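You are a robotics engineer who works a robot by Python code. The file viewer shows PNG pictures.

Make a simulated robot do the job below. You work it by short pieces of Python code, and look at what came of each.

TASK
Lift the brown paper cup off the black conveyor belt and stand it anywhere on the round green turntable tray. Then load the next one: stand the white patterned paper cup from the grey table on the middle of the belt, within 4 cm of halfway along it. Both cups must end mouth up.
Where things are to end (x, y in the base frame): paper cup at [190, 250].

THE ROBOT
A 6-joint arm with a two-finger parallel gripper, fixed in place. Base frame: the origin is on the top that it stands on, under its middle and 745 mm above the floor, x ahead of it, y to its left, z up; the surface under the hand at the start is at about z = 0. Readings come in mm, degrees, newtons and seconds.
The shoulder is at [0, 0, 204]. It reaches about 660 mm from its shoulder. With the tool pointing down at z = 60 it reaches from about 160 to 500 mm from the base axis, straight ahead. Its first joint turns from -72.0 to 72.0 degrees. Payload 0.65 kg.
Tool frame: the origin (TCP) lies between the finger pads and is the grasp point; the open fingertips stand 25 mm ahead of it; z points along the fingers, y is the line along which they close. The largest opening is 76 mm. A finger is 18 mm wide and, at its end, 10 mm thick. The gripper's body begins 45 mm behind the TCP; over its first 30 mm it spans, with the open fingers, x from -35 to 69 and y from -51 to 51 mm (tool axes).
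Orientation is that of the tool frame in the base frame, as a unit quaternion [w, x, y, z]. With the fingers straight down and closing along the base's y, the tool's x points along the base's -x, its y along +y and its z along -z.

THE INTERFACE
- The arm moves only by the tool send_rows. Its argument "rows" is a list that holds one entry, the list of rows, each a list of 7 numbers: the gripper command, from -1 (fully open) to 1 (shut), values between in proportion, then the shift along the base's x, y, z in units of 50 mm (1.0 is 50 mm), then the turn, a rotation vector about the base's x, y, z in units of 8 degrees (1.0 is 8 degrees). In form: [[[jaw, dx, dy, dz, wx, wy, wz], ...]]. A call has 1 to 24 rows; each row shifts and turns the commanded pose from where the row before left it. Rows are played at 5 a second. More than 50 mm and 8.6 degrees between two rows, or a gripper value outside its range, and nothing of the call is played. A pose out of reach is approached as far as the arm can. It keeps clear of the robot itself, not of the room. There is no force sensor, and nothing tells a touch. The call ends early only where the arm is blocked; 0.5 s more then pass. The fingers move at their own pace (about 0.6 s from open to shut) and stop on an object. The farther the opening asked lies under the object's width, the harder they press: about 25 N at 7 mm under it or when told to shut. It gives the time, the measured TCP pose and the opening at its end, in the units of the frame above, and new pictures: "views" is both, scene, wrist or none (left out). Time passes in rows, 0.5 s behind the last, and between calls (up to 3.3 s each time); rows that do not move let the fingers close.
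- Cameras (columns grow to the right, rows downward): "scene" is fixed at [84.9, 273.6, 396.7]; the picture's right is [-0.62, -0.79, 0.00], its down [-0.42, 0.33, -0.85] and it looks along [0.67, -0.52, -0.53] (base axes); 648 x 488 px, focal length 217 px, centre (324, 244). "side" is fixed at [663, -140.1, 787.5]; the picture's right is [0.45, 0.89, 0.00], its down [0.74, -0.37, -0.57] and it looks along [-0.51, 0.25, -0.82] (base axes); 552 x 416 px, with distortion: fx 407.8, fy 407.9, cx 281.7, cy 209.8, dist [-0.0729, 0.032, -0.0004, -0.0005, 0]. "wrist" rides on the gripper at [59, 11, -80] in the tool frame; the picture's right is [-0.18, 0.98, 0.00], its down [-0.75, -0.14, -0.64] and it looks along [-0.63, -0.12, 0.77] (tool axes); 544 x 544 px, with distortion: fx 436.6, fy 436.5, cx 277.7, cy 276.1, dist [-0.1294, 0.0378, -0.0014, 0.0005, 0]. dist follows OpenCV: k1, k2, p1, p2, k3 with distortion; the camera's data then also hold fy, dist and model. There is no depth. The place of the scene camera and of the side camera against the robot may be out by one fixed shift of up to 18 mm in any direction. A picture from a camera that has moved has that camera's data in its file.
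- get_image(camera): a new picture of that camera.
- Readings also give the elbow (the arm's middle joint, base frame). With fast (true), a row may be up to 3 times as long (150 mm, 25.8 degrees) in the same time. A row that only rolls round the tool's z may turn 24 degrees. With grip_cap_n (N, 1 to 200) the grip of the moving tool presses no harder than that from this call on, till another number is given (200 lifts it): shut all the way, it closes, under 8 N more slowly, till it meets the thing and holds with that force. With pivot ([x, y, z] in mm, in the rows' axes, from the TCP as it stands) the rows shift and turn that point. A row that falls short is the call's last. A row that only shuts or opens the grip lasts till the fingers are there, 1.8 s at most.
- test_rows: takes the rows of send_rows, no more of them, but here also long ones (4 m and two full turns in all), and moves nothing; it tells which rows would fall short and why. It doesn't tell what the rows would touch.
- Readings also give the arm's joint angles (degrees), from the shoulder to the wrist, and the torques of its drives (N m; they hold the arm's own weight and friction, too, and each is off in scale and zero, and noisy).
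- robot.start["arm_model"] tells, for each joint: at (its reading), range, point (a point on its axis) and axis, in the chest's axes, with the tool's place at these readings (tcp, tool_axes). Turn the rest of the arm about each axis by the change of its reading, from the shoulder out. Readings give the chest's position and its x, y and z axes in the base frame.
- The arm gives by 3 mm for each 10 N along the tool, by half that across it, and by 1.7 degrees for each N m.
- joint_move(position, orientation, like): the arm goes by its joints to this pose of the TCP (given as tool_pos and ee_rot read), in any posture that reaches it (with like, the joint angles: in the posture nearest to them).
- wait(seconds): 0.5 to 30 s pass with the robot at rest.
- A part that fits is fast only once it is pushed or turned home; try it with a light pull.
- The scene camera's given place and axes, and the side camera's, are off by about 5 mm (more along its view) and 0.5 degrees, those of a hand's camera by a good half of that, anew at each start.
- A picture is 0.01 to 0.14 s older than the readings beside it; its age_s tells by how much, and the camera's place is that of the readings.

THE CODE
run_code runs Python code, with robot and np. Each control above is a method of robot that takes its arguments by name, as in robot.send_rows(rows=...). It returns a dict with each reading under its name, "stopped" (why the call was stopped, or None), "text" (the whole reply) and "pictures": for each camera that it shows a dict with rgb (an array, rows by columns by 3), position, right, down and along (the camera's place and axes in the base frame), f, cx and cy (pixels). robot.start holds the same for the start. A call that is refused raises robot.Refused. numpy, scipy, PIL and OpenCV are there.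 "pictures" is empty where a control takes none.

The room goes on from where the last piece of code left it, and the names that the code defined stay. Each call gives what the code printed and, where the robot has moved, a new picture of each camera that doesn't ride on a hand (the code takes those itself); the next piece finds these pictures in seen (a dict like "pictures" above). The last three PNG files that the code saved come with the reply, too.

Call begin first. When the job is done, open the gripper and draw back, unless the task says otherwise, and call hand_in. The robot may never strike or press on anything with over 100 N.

Request:
begin()

```text
The code runs in /workdir/runs/start0.
clock: 0.0
tool_pos: [239.5, 108.9, 329.3]
ee_rot: [0.002, 0.0, 1.0, 0.001]
gripper_width: 76.3
joint angles: [-24.5, -4.1, 0.0, 62.6, 0.0, 89.9, 24.5]
joint torques: [0.21, -3.63, 0.02, -3.76, 0.02, 0.01, 0.03]
elbow: [-10.3, -5.9, 402.3]
chest position: [-0.3, -0.6, 203.9]
chest axes: [[1.0, 0.0, 0.0], [0.0, 1.0, 0.0], [0.0, 0.0, 1.0]]
at 0 s; pictures: scene, side
```

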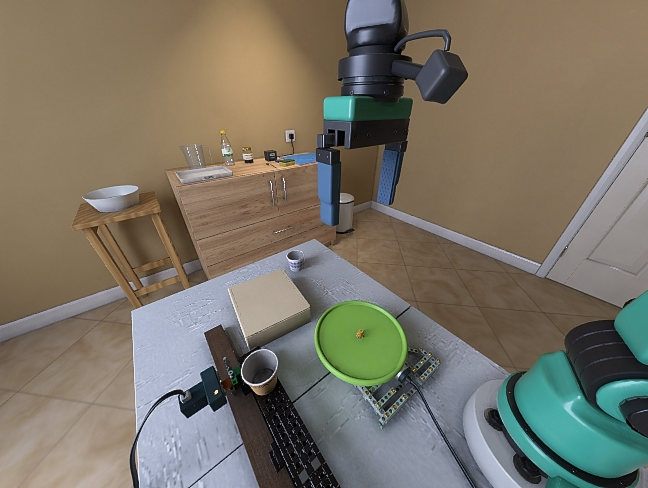

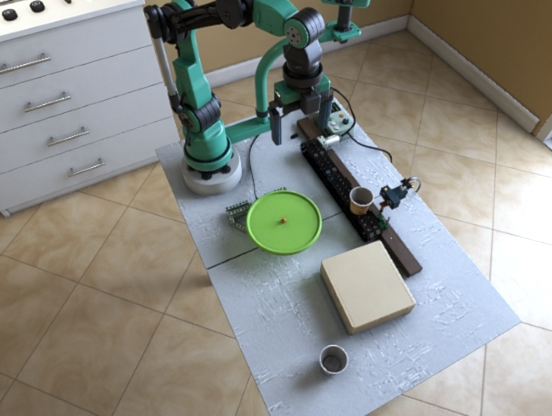

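```python
import numpy as np, cv2, os
from PIL import Image
print({k:(v if k not in ('pictures','text') else None) for k,v in robot.start.items()})
print(robot.start.get('text'))
def save(name,a,s=1):
    im=Image.fromarray(np.asarray(a))
    if s!=1: im=im.resize((int(im.width*s),int(im.height*s)),Image.LANCZOS)
    im.save(name)
P={}
for c in ['scene','side','wrist']:
    r=robot.get_image(camera=c)
    p=r['pictures'][c]
    P[c]=p
    print(c,{k:v for k,v in p.items() if k!='rgb'})
    save(c+'.png',p['rgb'],2)
```

```text
{'stopped': None, 'text': None, 'clock': 0.0, 'tool_pos': [239.5, 108.9, 329.3], 'ee_rot': [0.002, 0.0, 1.0, 0.001], 'gripper_width': 76.3, 'joint angles': [-24.5, -4.1, 0.0, 62.6, 0.0, 89.9, 24.5], 'joint torques': [0.21, -3.63, 0.02, -3.76, 0.02, 0.01, 0.03], 'elbow': [-10.3, -5.9, 402.3], 'chest position': [-0.3, -0.6, 203.9], 'chest axes': [[1.0, 0.0, 0.0], [0.0, 1.0, 0.0], [0.0, 0.0, 1.0]], 'pictures': None, 'arm_model': {'at': [-24.54, -4.1, 0.0, 62.58, 0.02, 89.89, 24.51], 'range': [[-69.0, 69.0], [-52.0, 84.0], [0.0, 0.0], [28.0, 167.0], [-164.0, 164.0], [-115.0, 115.0], [-172.0, 172.0]], 'point': [[0.0, 0.0, -104.0], [0.0, 0.0, 0.0], [-3.9, -1.8, 59.9], [-13.0, -5.9, 199.5], [148.5, 67.8, 291.6], [239.5, 109.3, 291.6], [239.6, 109.4, 232.6]], 'axis': [[0.0, 0.0, -1.0], [0.0, 0.0, 0.0], [0.0, 0.0, 0.0], [0.0, 0.0, 0.0], [0.9097, 0.4153, 0.0], [-0.4153, 0.9097, 0.0004], [0.0016, 0.0012, -1.0]], 'slides': [False, False, False, False, False, False, False], 'tcp': [239.7, 109.5, 125.6], 'tool_axes': [[-1.0, -0.0004, -0.0016], [-0.0004, 1.0, 0.0012], [0.0016, 0.0012, -1.0]]}}
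clock: 0.0
tool_pos: [239.5, 108.9, 329.3]
ee_rot: [0.002, 0.0, 1.0, 0.001]
gripper_width: 76.3
joint angles: [-24.5, -4.1, 0.0, 62.6, 0.0, 89.9, 24.5]
joint torques: [0.21, -3.63, 0.02, -3.76, 0.02, 0.01, 0.03]
elbow: [-10.3, -5.9, 402.3]
chest position: [-0.3, -0.6, 203.9]
chest axes: [[1.0, 0.0, 0.0], [0.0, 1.0, 0.0], [0.0, 0.0, 1.0]]
scene {'position': array([ 84.9, 273.6, 396.7]), 'right': array([-0.6165, -0.7873,  0.    ]), 'down': array([-0.4197,  0.3286, -0.8461]), 'along': array([ 0.6662, -0.5216, -0.533 ]), 'f': 217.2, 'cx': 324.0, 'cy': 244.0, 'age_s': 0.104}
side {'position': array([ 663. , -140.1,  787.5]), 'right': array([0.4467, 0.8947, 0.    ]), 'down': array([ 0.738 , -0.3685, -0.5653]), 'along': array([-0.5058,  0.2525, -0.8249]), 'f': 407.8, 'cx': 281.7, 'cy': 209.8, 'fy': 407.9, 'dist': array([-0.0729,  0.032 , -0.0004, -0.0005,  0.    ]), 'model': 'radial', 'age_s': 0.091}
wrist {'position': array([178.8, 120. , 408.9]), 'right': array([0.1836, 0.983 , 0.0024]), 'down': array([ 0.7513, -0.142 ,  0.6446]), 'along': array([ 0.6339, -0.1165, -0.7646]), 'f': 436.6, 'cx': 277.7, 'cy': 276.1, 'fy': 436.5, 'dist': array([-0.1294,  0.0378, -0.0014,  0.0005,  0.    ]), 'model': 'radial', 'age_s': 0.092}
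at 0 s; pictures: scene.png, side.png, wrist.png
```

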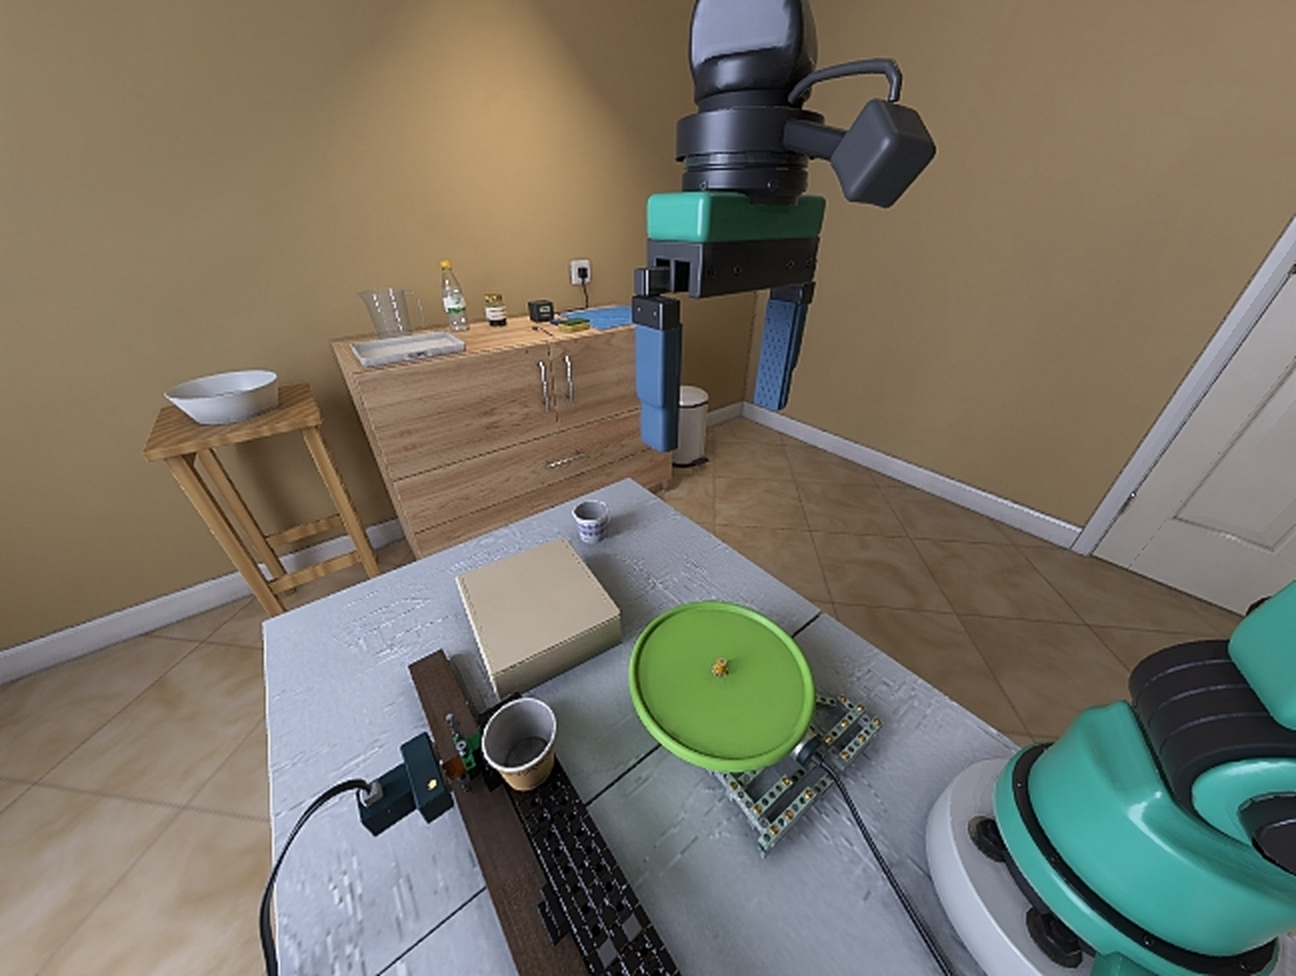

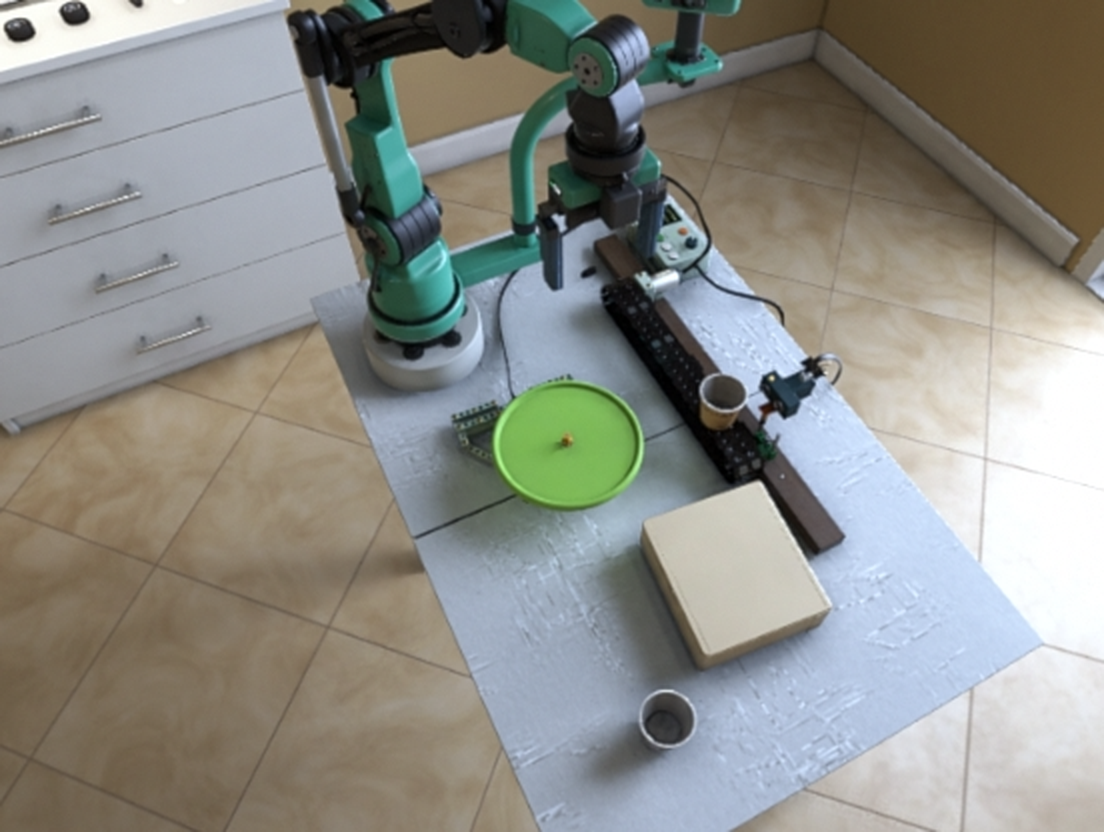

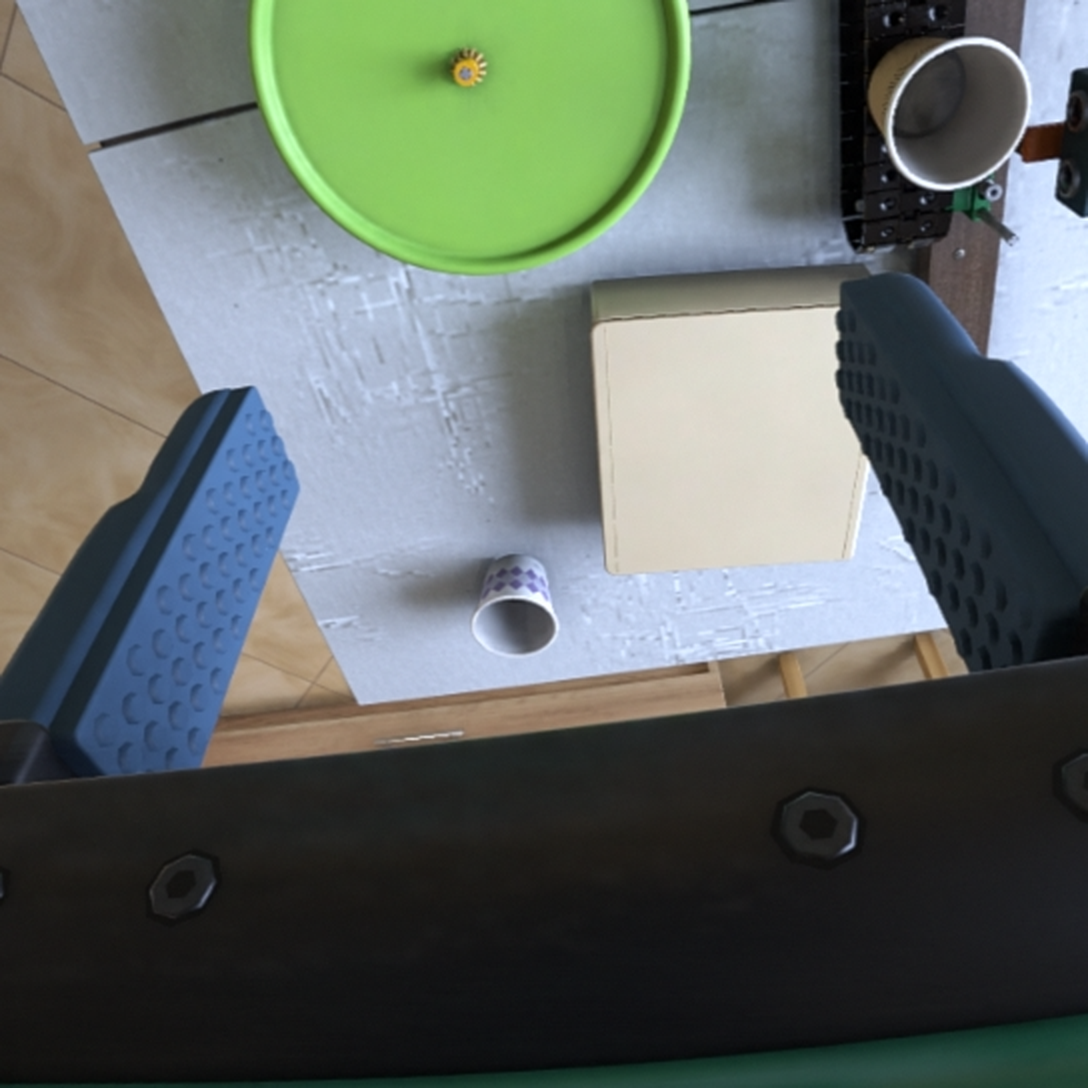

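```python
def Kd(p):
    K=np.array([[p['f'],0,p['cx']],[0,p.get('fy',p['f']),p['cy']],[0,0,1.]])
    return K,np.array(p.get('dist',np.zeros(5)),float)
def Rm(p): return np.stack([p['right'],p['down'],p['along']],1)
def ray(p,uv):
    K,d=Kd(p)
    n=cv2.undistortPointsIter(np.array([[uv]],float),K,d,None,None,(cv2.TERM_CRITERIA_COUNT|cv2.TERM_CRITERIA_EPS,50,1e-9))[0,0]
    v=Rm(p)@np.array([n[0],n[1],1.]); return np.array(p['position'],float),v/np.linalg.norm(v)
def proj(p,X):
    K,d=Kd(p); X=np.atleast_2d(X).astype(float)
    c=(X-p['position'])@Rm(p)
    return cv2.projectPoints(c,np.zeros(3),np.zeros(3),K,d)[0][:,0]
def onz(p,uv,z):
    o,v=ray(p,uv); return o+v*(z-o[2])/v[2]
def tri(*obs):
    A=np.zeros((3,3));b=np.zeros(3);rs=[]
    for p,uv in obs:
        o,v=ray(p,uv);M=np.eye(3)-np.outer(v,v);A+=M;b+=M@o;rs.append((o,M))
    X=np.linalg.solve(A,b)
    return X.round(1),[round(float(np.linalg.norm(M@(X-o))),1) for o,M in rs]
def crop(name,p,box,s):
    x0,y0,x1,y1=box
    save(name,p['rgb'][y0:y1,x0:x1],s)
S,D,W=P['scene'],P['side'],P['wrist']
h=lambda a,b:(a/2-.25,b/2-.25)
print('brown rim',tri((S,h(520,734)),(D,h(722,393)),(W,h(957,113))))
print('white rim',tri((S,h(591,510)),(D,h(668,717)),(W,h(515,625))))
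print('tray hub',tri((S,h(720,665)),(D,h(567,440)),(W,h(467,72))))
print('box',tri((S,h(620,612)),(D,h(642,523)),(W,h(594,325))))
print('box',tri((S,h(563,538)),(D,h(698,660)),(W,h(609,574))))
print('box',tri((S,h(457,577)),(D,h(831,606)),(W,h(853,558))))
print('table corner',tri((S,h(264,622)),(D,h(1043,644))))
print('table corner',tri((S,h(630,478)),(W,h(359,705))))
print('table seam',tri((S,h(820,613)),(D,h(414,538)),(W,h(89,149))))
crop('a.png',S,(160,300,460,488),4)
crop('b.png',D,(220,70,440,290),5)
```

```text
brown rim (array([274.2, 244.3,  84.2]), [2.5, 1.9, 3.7])
white rim (array([534.7,  27.8,  41.1]), [2.2, 0.7, 2.0])
tray hub (array([237.6,  75.1,  56.3]), [2.1, 1.5, 2.0])
box (array([354.3, 103.3,  41.5]), [2.4, 1.0, 2.6])
box (array([504.3,  85.7,  39. ]), [1.2, 6.1, 4.9])
box (array([515.7, 222.7,  42.4]), [3.7, 1.2, 4.2])
table corner (array([640.3, 416.1,  -9.3]), [1.1, 1.1])
table corner (array([ 629.8, -109.2,    1.2]), [1.9, 1.9])
table seam (array([ 241.4, -110.9,   -6.2]), [1.1, 0.8, 1.8])
at 0 s; pictures: a.png, b.png
```

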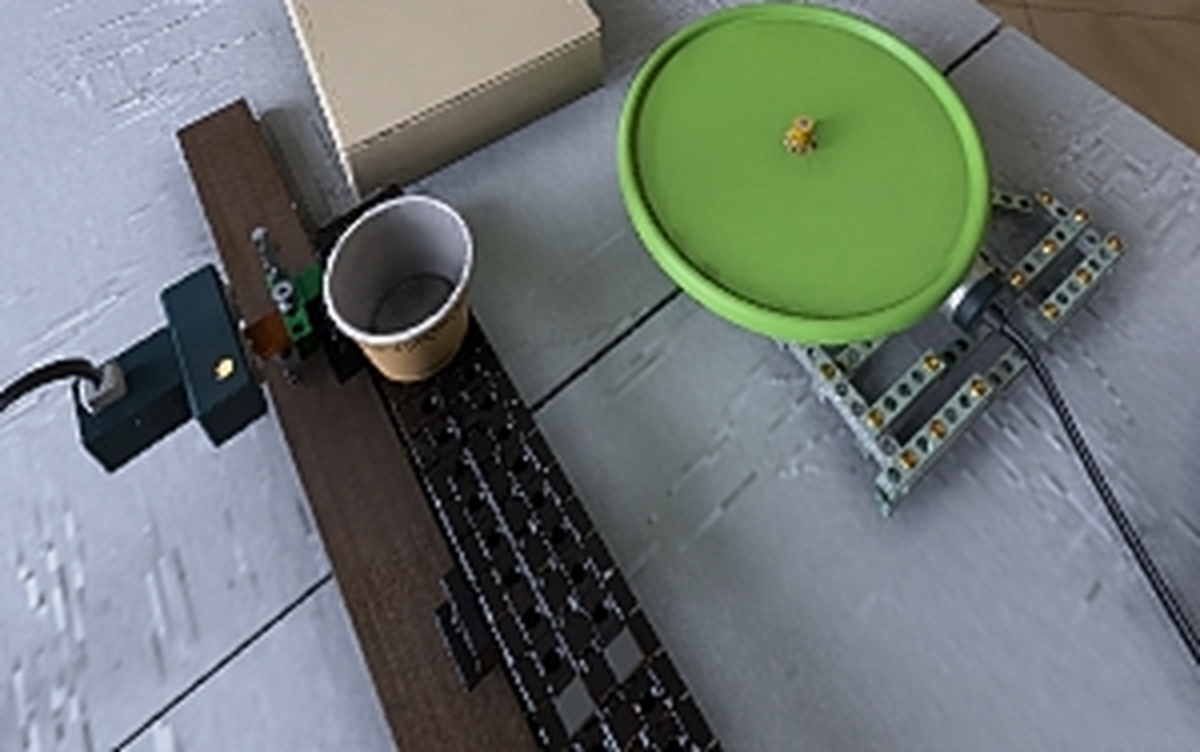

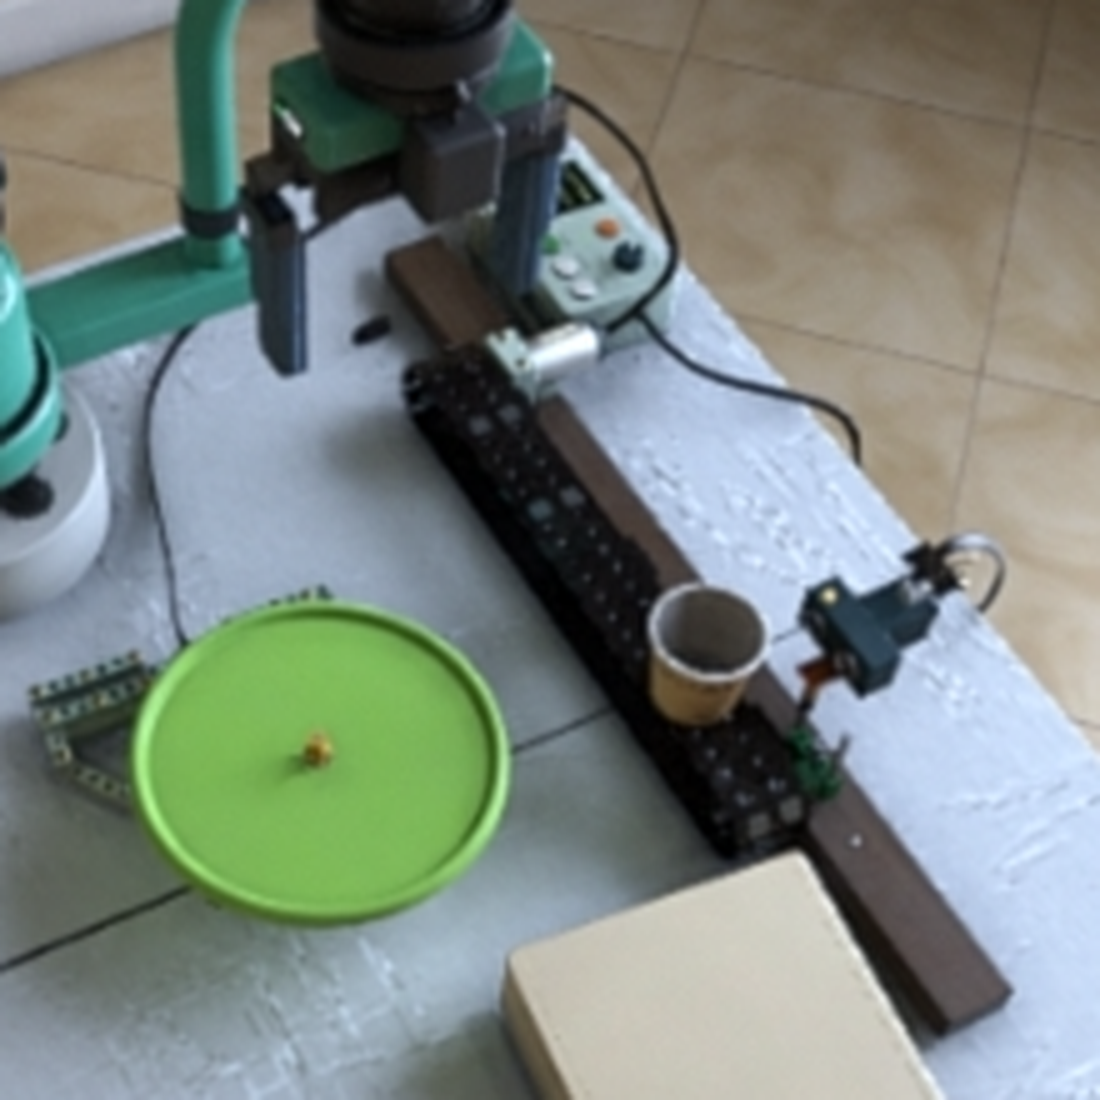

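```python
print(proj(D,S['position']), proj(D,[190,250,30]),proj(S,[190,250,30]))
r=robot.wait(seconds=2)
Q={c:robot.get_image(camera=c)['pictures'][c] for c in ['scene','side','wrist']}
ims=[]
for c in Q:
    d=np.abs(Q[c]['rgb'].astype(int)-P[c]['rgb'].astype(int)).sum(2)
    print(c,d.mean(),(d>90).sum())
    ims.append(cv2.resize(np.clip(d*2,0,255).astype(np.uint8),(500,420)))
save('a.png',np.hstack(ims))
crop('b.png',Q['side'],(130,0,400,180),4)
crop('c.png',Q['wrist'],(380,0,544,160),6)
```

```text
[[343.99791922  10.1274352 ]] [[339.93423585 182.46899689]] [[287.86454212 446.04717935]]
scene 2.4989279751062536 7
side 2.491952341137124 0
wrist 3.1599298496972317 0
at 2 s; pictures: scene, side, a.png, b.png, c.png
```

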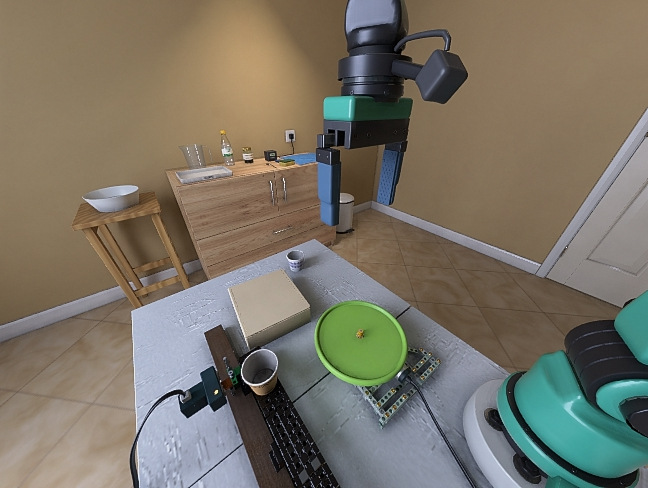

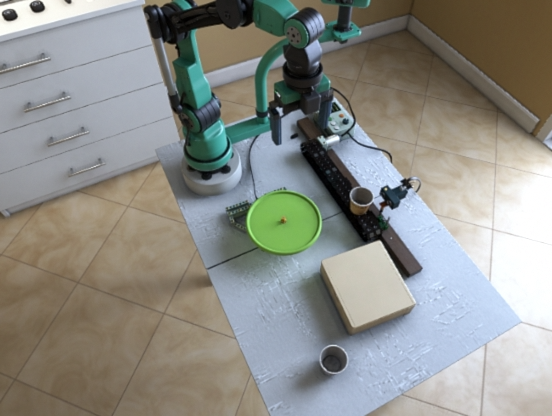

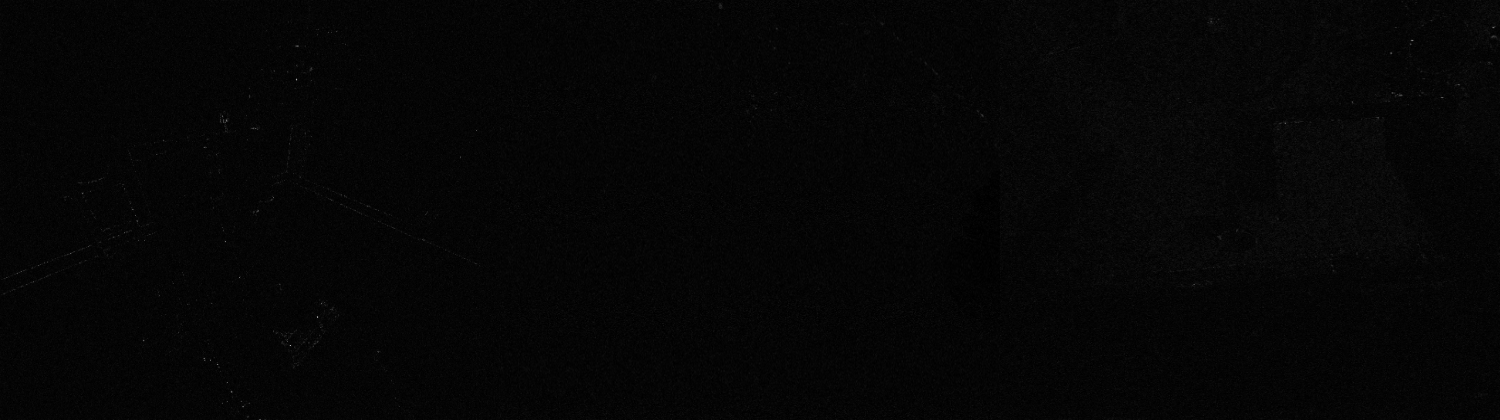

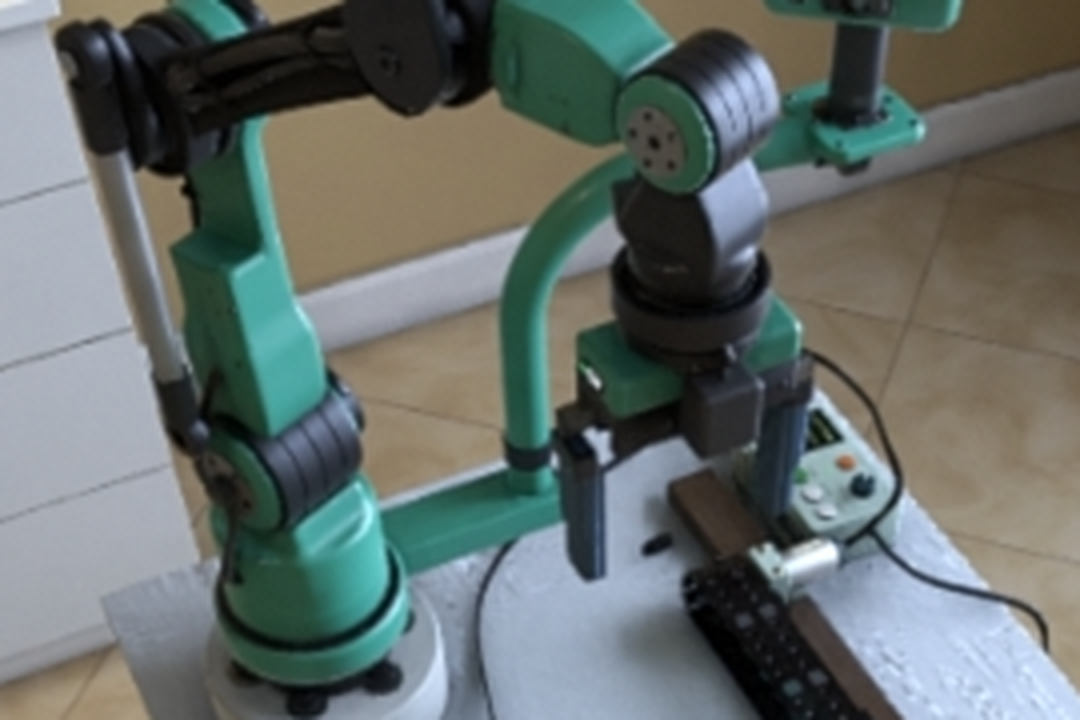

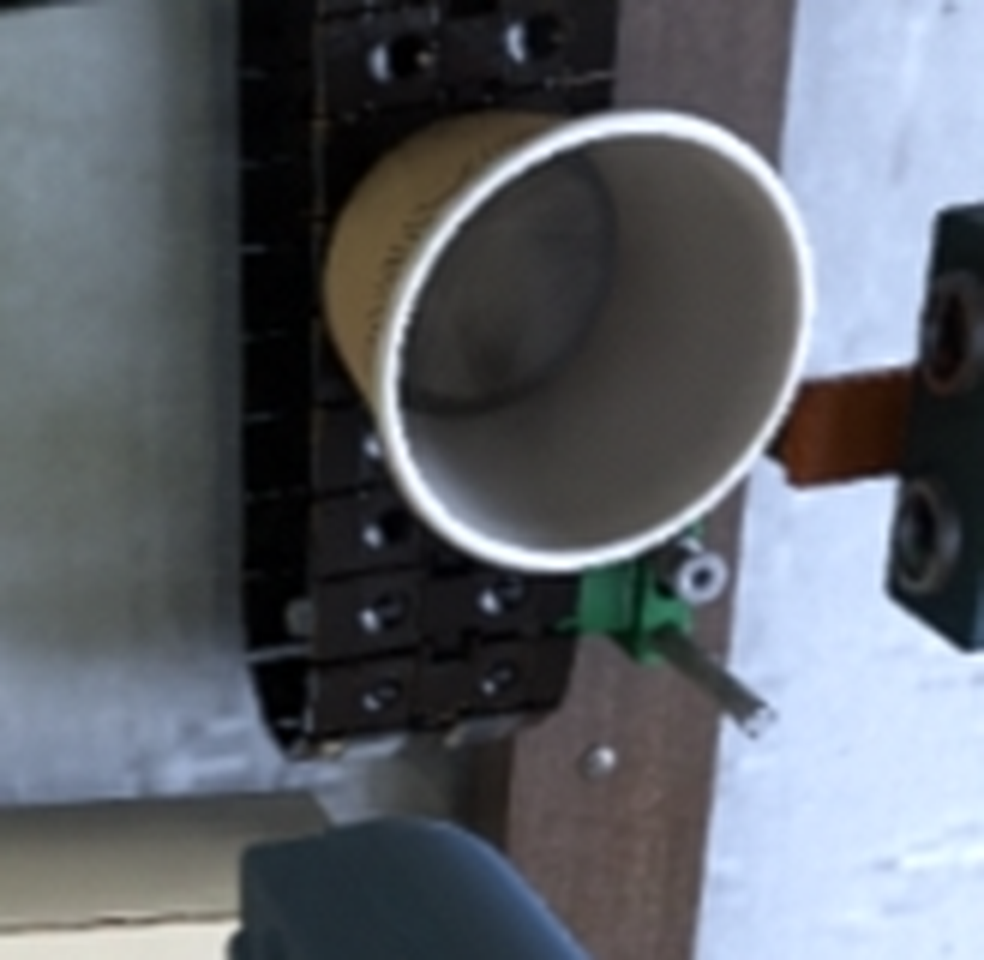

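```python
from scipy.spatial.transform import Rotation as Ro
def q2R(q): return Ro.from_quat([q[1],q[2],q[3],q[0]])
def R2q(R):
    q=R.as_quat(); return [q[3],q[0],q[1],q[2]]
R0=q2R([0,0,1,0])
def ori(yaw=0,pitch=0,roll=0):
    # roll about the tool's own axis, pitch: fingers lean toward +x, then yaw about base z
    return Ro.from_euler('z',yaw,degrees=True)*Ro.from_euler('y',-pitch,degrees=True)*Ro.from_euler('z',roll,degrees=True)*R0
st={'pos':np.array(r['tool_pos'],float),'R':q2R(r['ee_rot']),'jaw':-1.0}
def upd(r):
    st['pos']=np.array(r['tool_pos'],float); st['R']=q2R(r['ee_rot']); st['r']=r
def mkrows(p0,Ra,p1,Rb,jaw,step=25,rstep=6,ease=True):
    d=np.array(p1,float)-p0; w=(Rb*Ra.inv()).as_rotvec(degrees=True)
    n=max(1,int(np.ceil(max(np.linalg.norm(d)/step,np.linalg.norm(w)/rstep))))
    ws=np.ones(n)
    if ease and n>=2: ws=np.r_[0.35,0.65,np.ones(max(n-2,0)),0.65,0.35]
    ws/=ws.sum()
    return [[float(jaw)]+list(map(float,d*k/50))+list(map(float,w*k/8)) for k in ws]
def rep(r):
    print('t',r['clock'],'pos',r['tool_pos'],'q',r['ee_rot'],'w',r['gripper_width'],'J',r['joint angles'],'stopped',r['stopped'])
def go(p,R=None,jaw=None,step=25,rstep=6,**kw):
    if R is None: R=st['R']
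    if jaw is not None: st['jaw']=jaw
    rows=mkrows(st['pos'],st['R'],p,R,st['jaw'],step,rstep)
    for i in range(0,len(rows),24):
        r=robot.send_rows(rows=[rows[i:i+24]],**kw); upd(r)
        if r['stopped']: print(r['text']); break
    rep(r); return r
def test(*wps):
    p,R=st['pos'],st['R'];rows=[]
    for p1,R1 in wps:
        d=np.array(p1,float)-p; w=(R1*R.inv()).as_rotvec(degrees=True)
        rows.append([st['jaw']]+list(map(float,d/50))+list(map(float,w/8))); p,R=np.array(p1,float),R1
    print(robot.test_rows(rows=[rows])['text'])
def pic(c='wrist'): return robot.get_image(camera=c)['pictures'][c]
V={'w0':Q['wrist']}
test(([290,150,230],ori()),([290,215,200],ori()))
go([290,150,230],ori())
V['w1']=pic(); save('a.png',V['w1']['rgb'],2)
go([290,225,190],ori())
V['w2']=pic(); save('b.png',V['w2']['rgb'],2)
```

```text
every row is in reach
t 3.8 pos [289.6, 150.9, 229.5] q [0.002, 0.0, 1.0, 0.0] w 76.3 J [-27.5, 7.7, 0.0, 92.0, 0.0, 89.9, 27.4] stopped None
t 5.3 pos [290.1, 224.6, 188.7] q [-0.005, 0.0, 1.0, -0.002] w 76.3 J [-37.6, 21.1, 0.0, 99.9, 0.3, 90.6, 37.6] stopped None
at 5 s; pictures: scene, side, a.png, b.png
```

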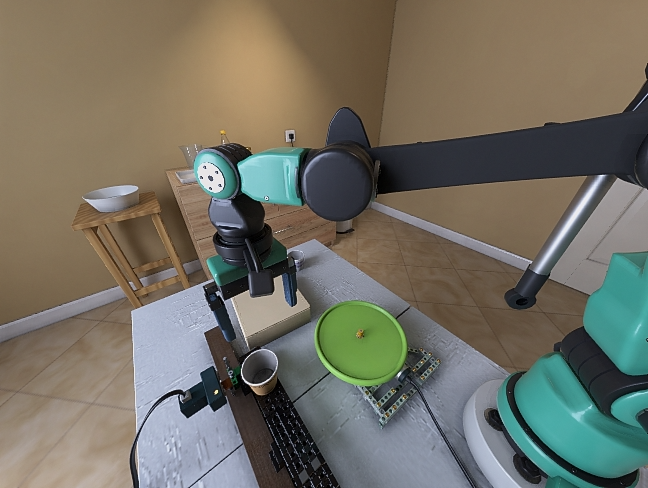

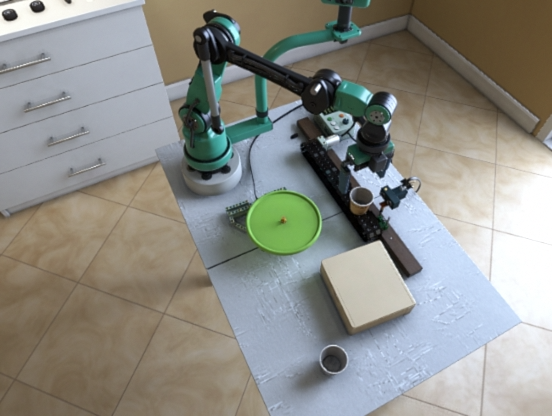

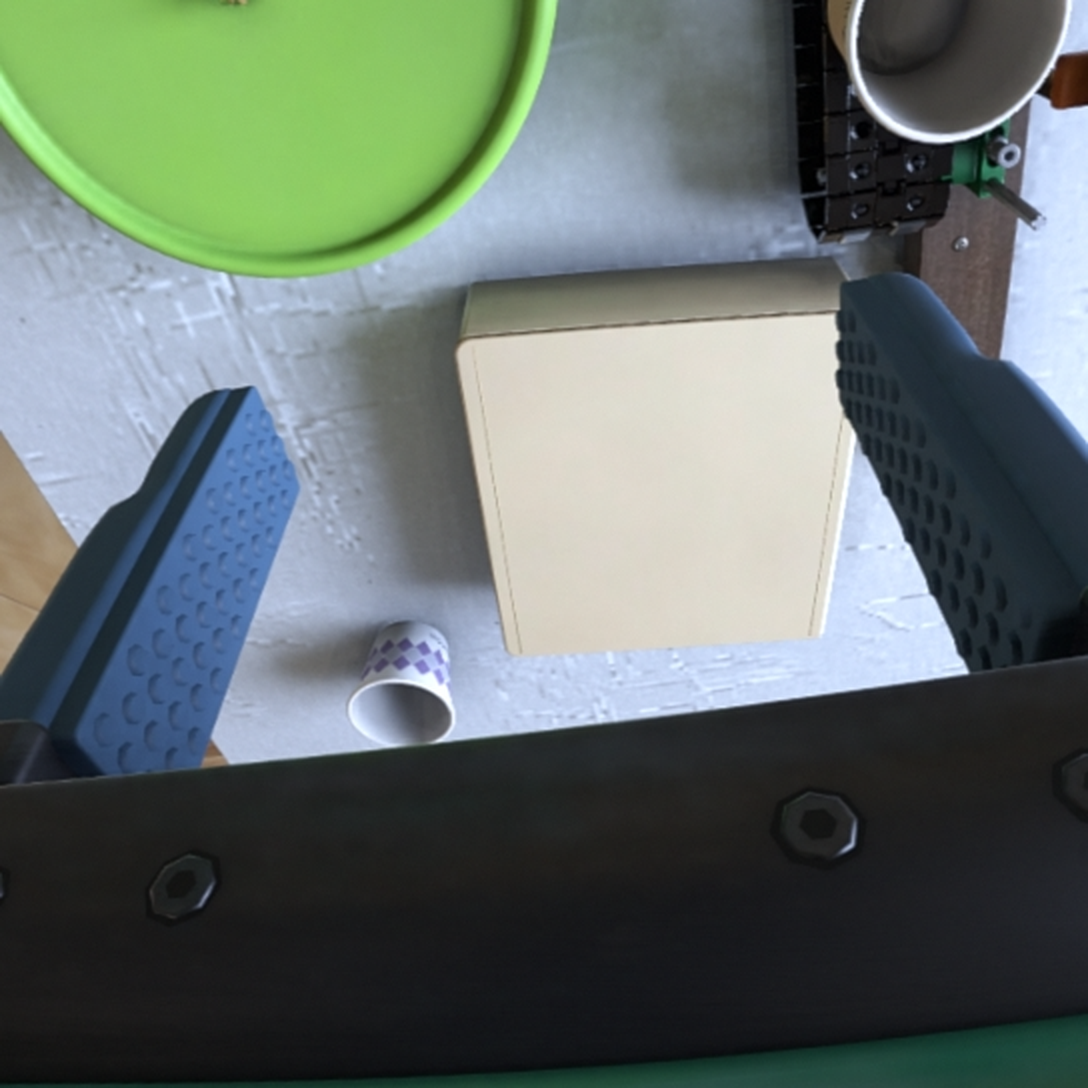

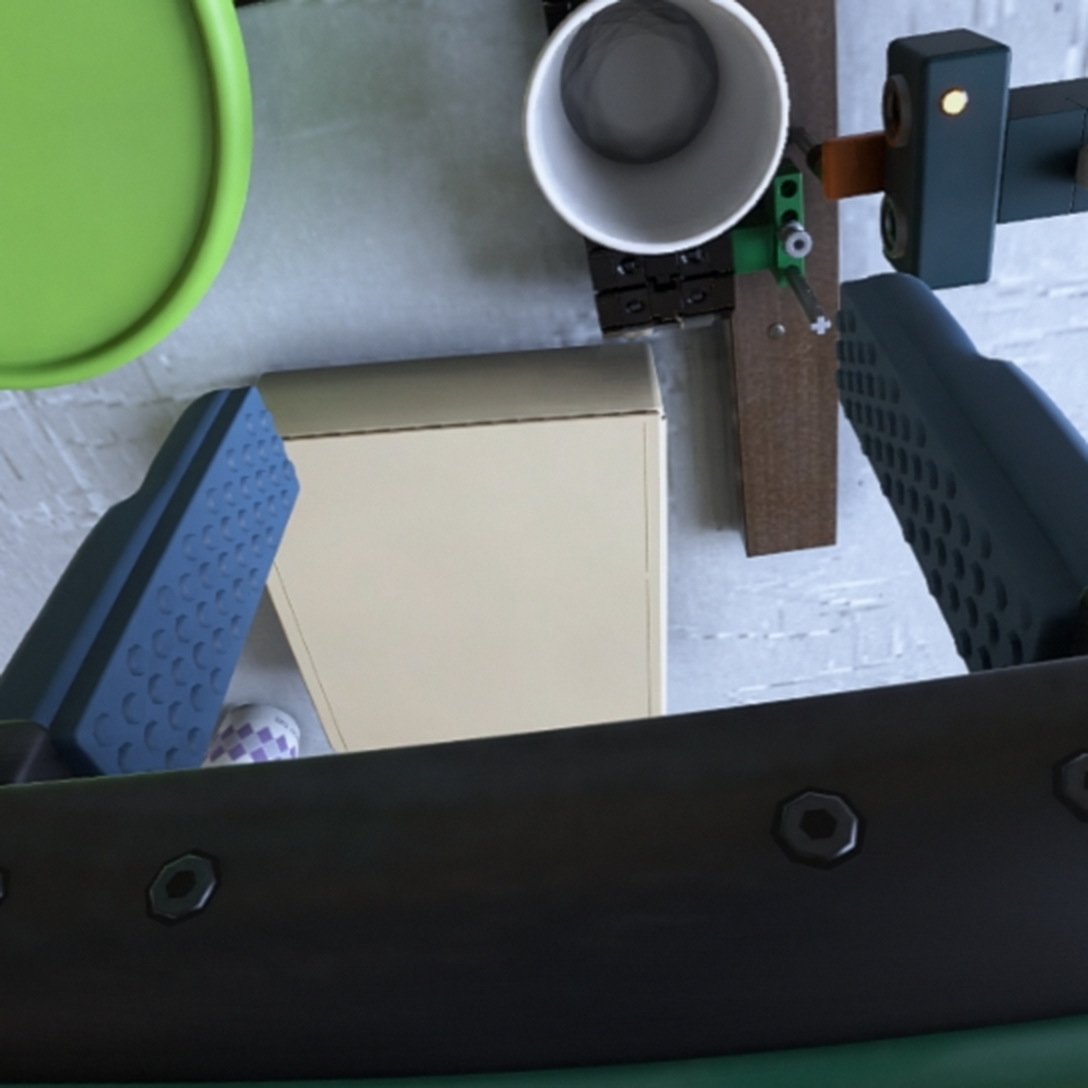

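```python
go([245,235,165],ori())
V['w3']=pic(); save('a.png',V['w3']['rgb'],2)
go([205,175,165],ori())
V['w4']=pic(); save('b.png',V['w4']['rgb'],2)
go([205,175,165],ori(yaw=45))
V['w5']=pic(); save('c.png',V['w5']['rgb'],2)
```

```text
t 6.7 pos [245.3, 235.1, 166.5] q [0.002, 0.0, 1.0, 0.0] w 76.3 J [-43.8, 14.6, 0.0, 108.9, -0.2, 89.8, 43.9] stopped None
t 8.1 pos [204.5, 176.2, 165.8] q [-0.001, 0.0, 1.0, 0.004] w 76.3 J [-40.5, -5.1, 0.0, 111.0, 0.4, 89.8, 40.5] stopped None
t 10.4 pos [206.5, 174.8, 164.3] q [-0.001, -0.383, 0.924, -0.003] w 76.3 J [-40.4, -4.8, 0.0, 111.3, -0.3, 90.1, -4.6] stopped None
at 10 s; pictures: scene, side, a.png, b.png, c.png
```

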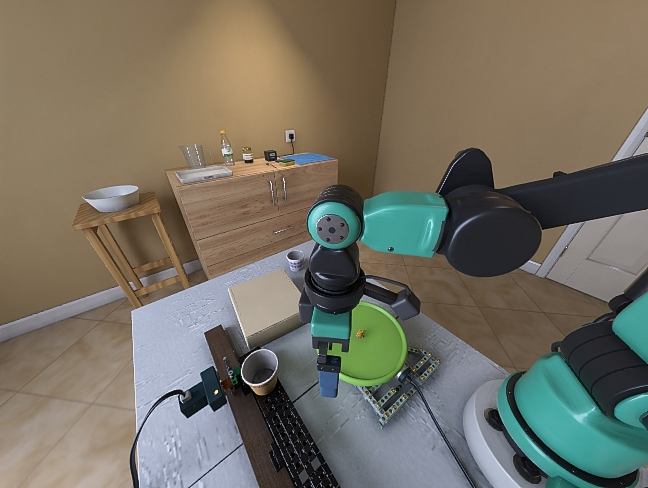

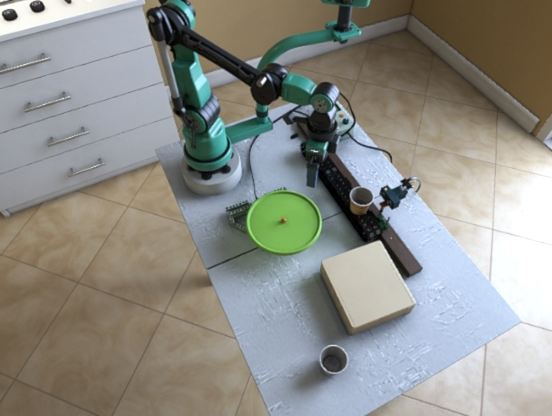

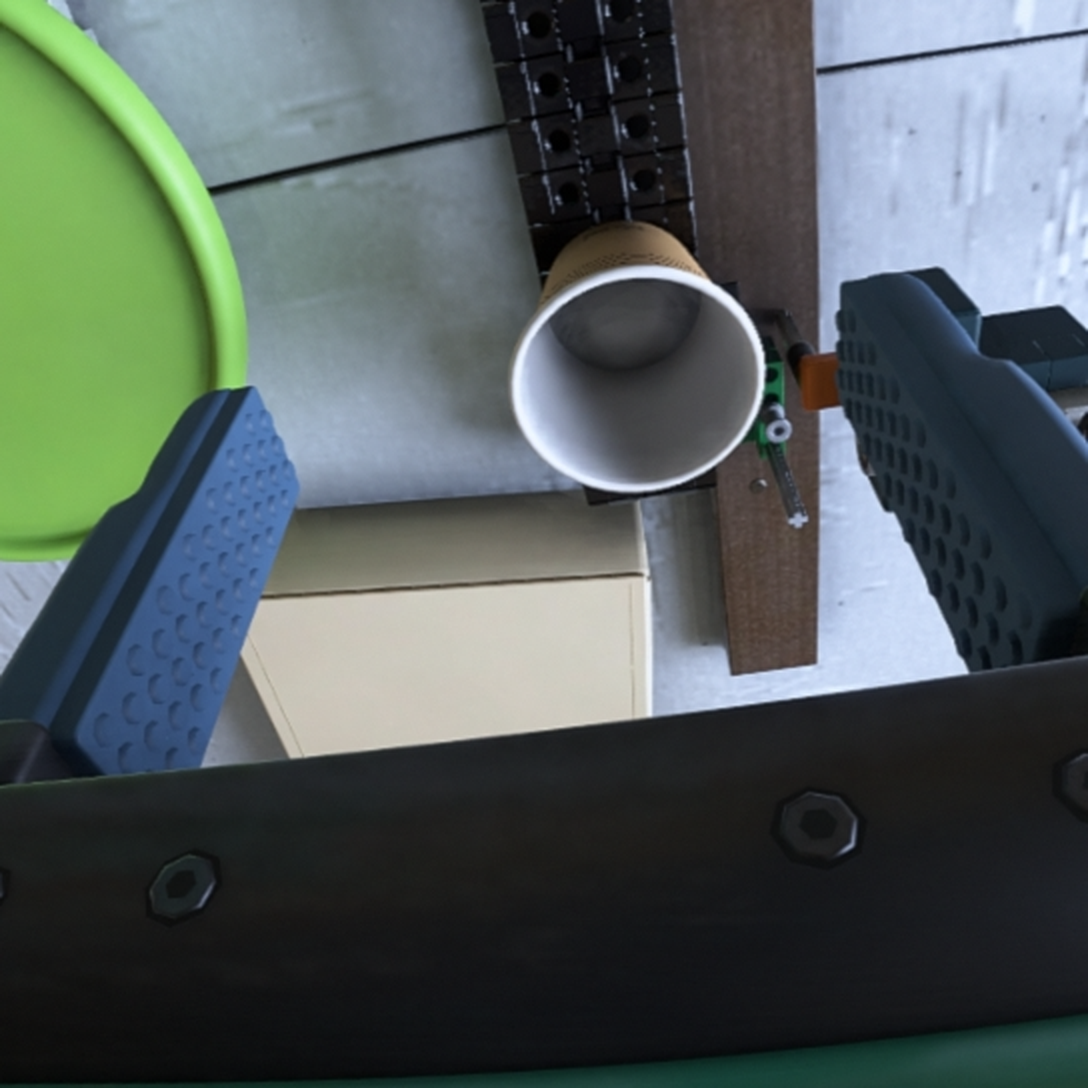

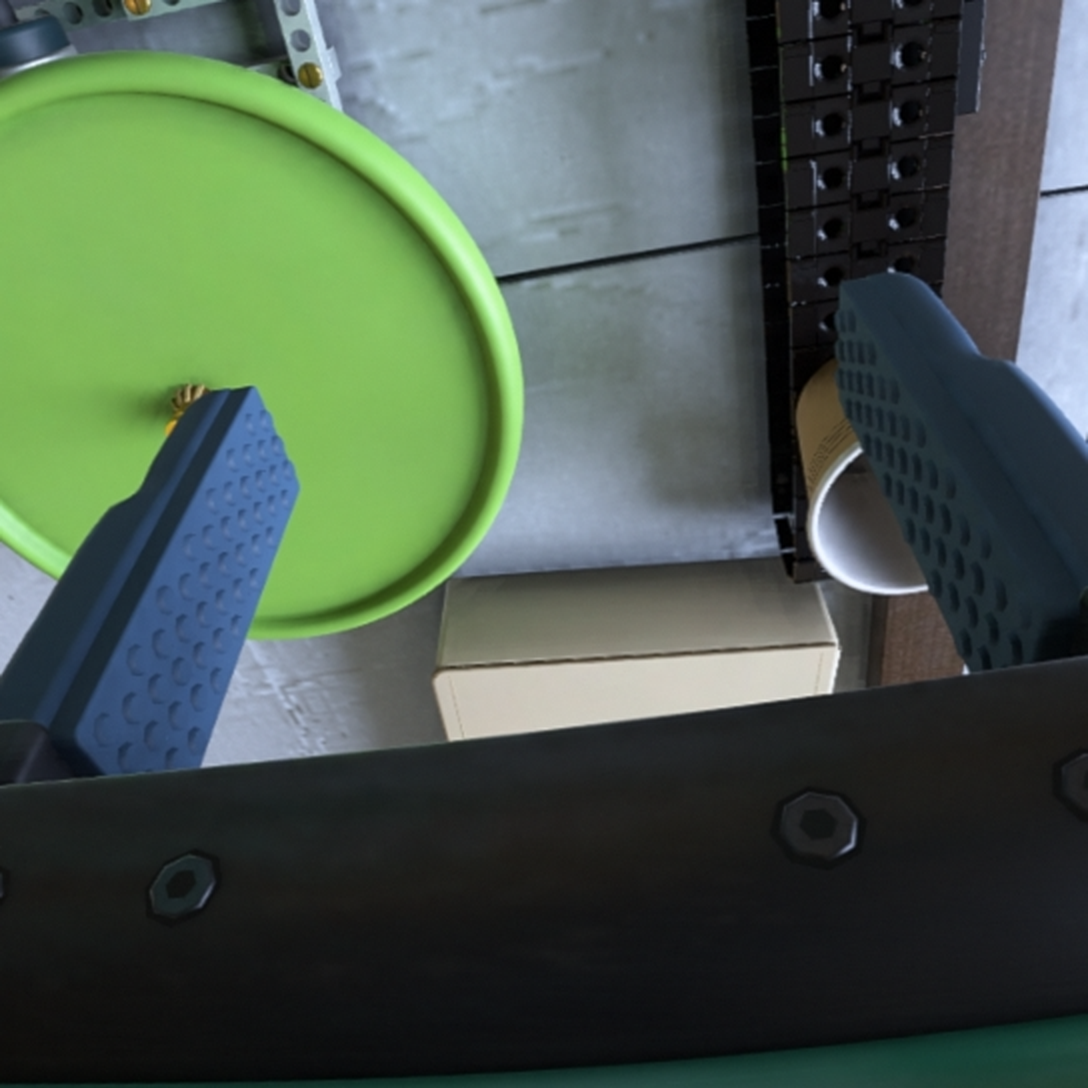

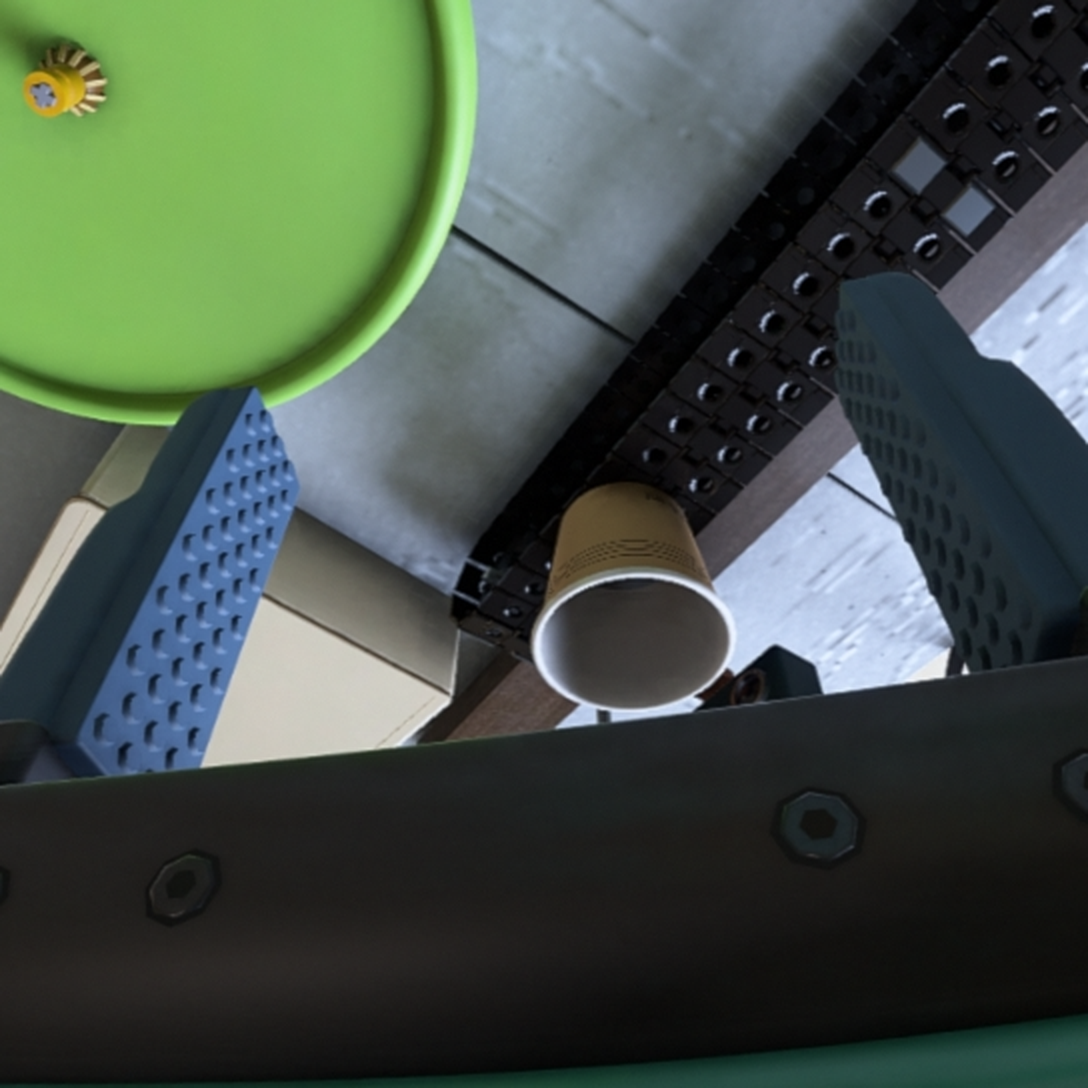

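```python
from scipy.optimize import least_squares
def circ(c,r,n=72):
    a=np.linspace(0,2*np.pi,n,endpoint=False); return np.c_[c[0]+r*np.cos(a),c[1]+r*np.sin(a),np.full(n,c[2])]
def fitcirc(obs,x0):
    def f(x):
        out=[]
        for p,uvs in obs:
            C=proj(p,circ(x[:3],x[3],720))
            for uv in uvs:
                X=onz(p,uv,x[2]); s=np.sign(np.hypot(X[0]-x[0],X[1]-x[1])-x[3])
                a=np.arctan2(X[1]-x[1],X[0]-x[0])
                e=proj(p,[[x[0]+x[3]*np.cos(a+k),x[1]+x[3]*np.sin(a+k),x[2]] for k in (-.002,0,.002)])
                t=e[2]-e[0];t/=np.linalg.norm(t); dd=np.array(uv)-e[1]
                out.append(s*abs(dd[0]*t[1]-dd[1]*t[0]))
        return np.array(out)
    s=least_squares(f,x0,diff_step=1e-4); return s.x.round(1),s.fun.round(1)
H=lambda *l:[h(*a) for a in l]
c6=lambda a,b:(380+a/6-.42,b/6-.42)
obs=[(V['w3'],H((511,388),(645,265),(765,368),(628,493))),
(V['w5'],H((531,645),(635,568),(736,632),(632,711))),
(V['w0'],[c6(381,385),c6(645,111),c6(816,285),c6(560,572)]),
(V['w2'],H((524,128),(790,105),(652,254))),
(V['w1'],H((845,45),(940,143))),(V['w4'],H((807,520),(895,594)))]
print('rim',fitcirc(obs,[274,244,84,29]))
print('axle tip',tri((V['w0'],c6(760,718)),(V['w1'],h(1037,221)),(V['w2'],h(821,325)),(V['w3'],h(798,520))))
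print('pin',tri((V['w0'],c6(701,578)),(V['w1'],h(1008,154)),(V['w2'],h(797,243)),(V['w3'],h(779,431))))
print('nail',tri((V['w0'],c6(598,762)),(V['w1'],h(961,243)),(V['w2'],h(776,330)),(V['w3'],h(758,486))))
print('hub',tri((V['w0'],h(466,74)),(V['w5'],h(42,95))))
print('belt hole',tri((V['w0'],c6(385,697)),(V['w1'],h(860,209)),(V['w2'],h(633,306))))
print('belt hole',tri((V['w0'],c6(500,680)),(V['w1'],h(913,203)),(V['w2'],h(696,297))))
print('box',tri((V['w0'],h(594,325)),(V['w1'],h(459,345)),(V['w4'],h(435,674)),(V['w5'],h(74,499))))
print('sensor led',tri((V['w2'],h(954,101)),(S,(160+226/4-.4,300+368/4-.4)),(D,(220+829/5-.4,70+596/5-.4))))
print('tray',fitcirc([(V['w4'],H((130,51),(523,415),(290,639),(30,565),(400,157))),(V['w5'],H((477,70),(150,425),(400,315))),(V['w0'],H((249,40),(691,50),(480,274))),(V['w1'],H((275,277),(557,5),(60,192))),(V['w3'],H((247,350),(30,561),(130,112)))],[238,75,50,85]))
print('white',fitcirc([(V['w0'],H((471,626),(559,624),(515,656),(515,594))),(V['w1'],H((347,712),(456,714),(400,678)))],[535,28,41,25]))
```

```text
rim (array([274.3, 246.4,  89.8,  25.9]), array([-0.2,  1.6, -0.3,  0.1,  2.2, -0.9, -2.8,  0.4, -0.8,  1.5,  0.5,
       -1.1, -0.7,  0.6, -1.6,  1.1,  0.8, -1.2,  0.7]))
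axle tip (array([334.1, 283.1,  65.4]), [1.0, 0.9, 0.4, 0.6])
pin (array([321.8, 283.1,  41.1]), [0.5, 0.8, 0.6, 0.4])
nail (array([359. , 280.7,  16.2]), [0.5, 0.9, 0.6, 0.2])
hub (array([234. ,  79. ,  76.1]), [0.6, 0.6])
belt hole (array([331.7, 237.4,  42.6]), [0.4, 0.6, 0.5])
belt hole (array([333.3, 255.1,  39.5]), [0.7, 0.9, 0.4])
box (array([352.4, 106.4,  47.1]), [1.3, 0.7, 1.5, 1.5])
sensor led (array([280.5, 303.6,  82.3]), [3.8, 3.6, 1.4])
tray (array([235.6,  77.7,  57.3,  81.9]), array([ 1. ,  2.4, -0.3, -0.4,  4.5, -2.3,  1.8, -1.8, -0.7, -0.5, -2.2,
       -0.3,  0.1,  1.4,  1.9, -0.8, -4.9]))
white (array([530.9,  31.1,  46.3,  25.7]), array([ 0.4, -0.1, -0.4,  0.3, -0.1,  0.3, -0.6]))
at 10 s; pictures: none, as the robot has not moved
```

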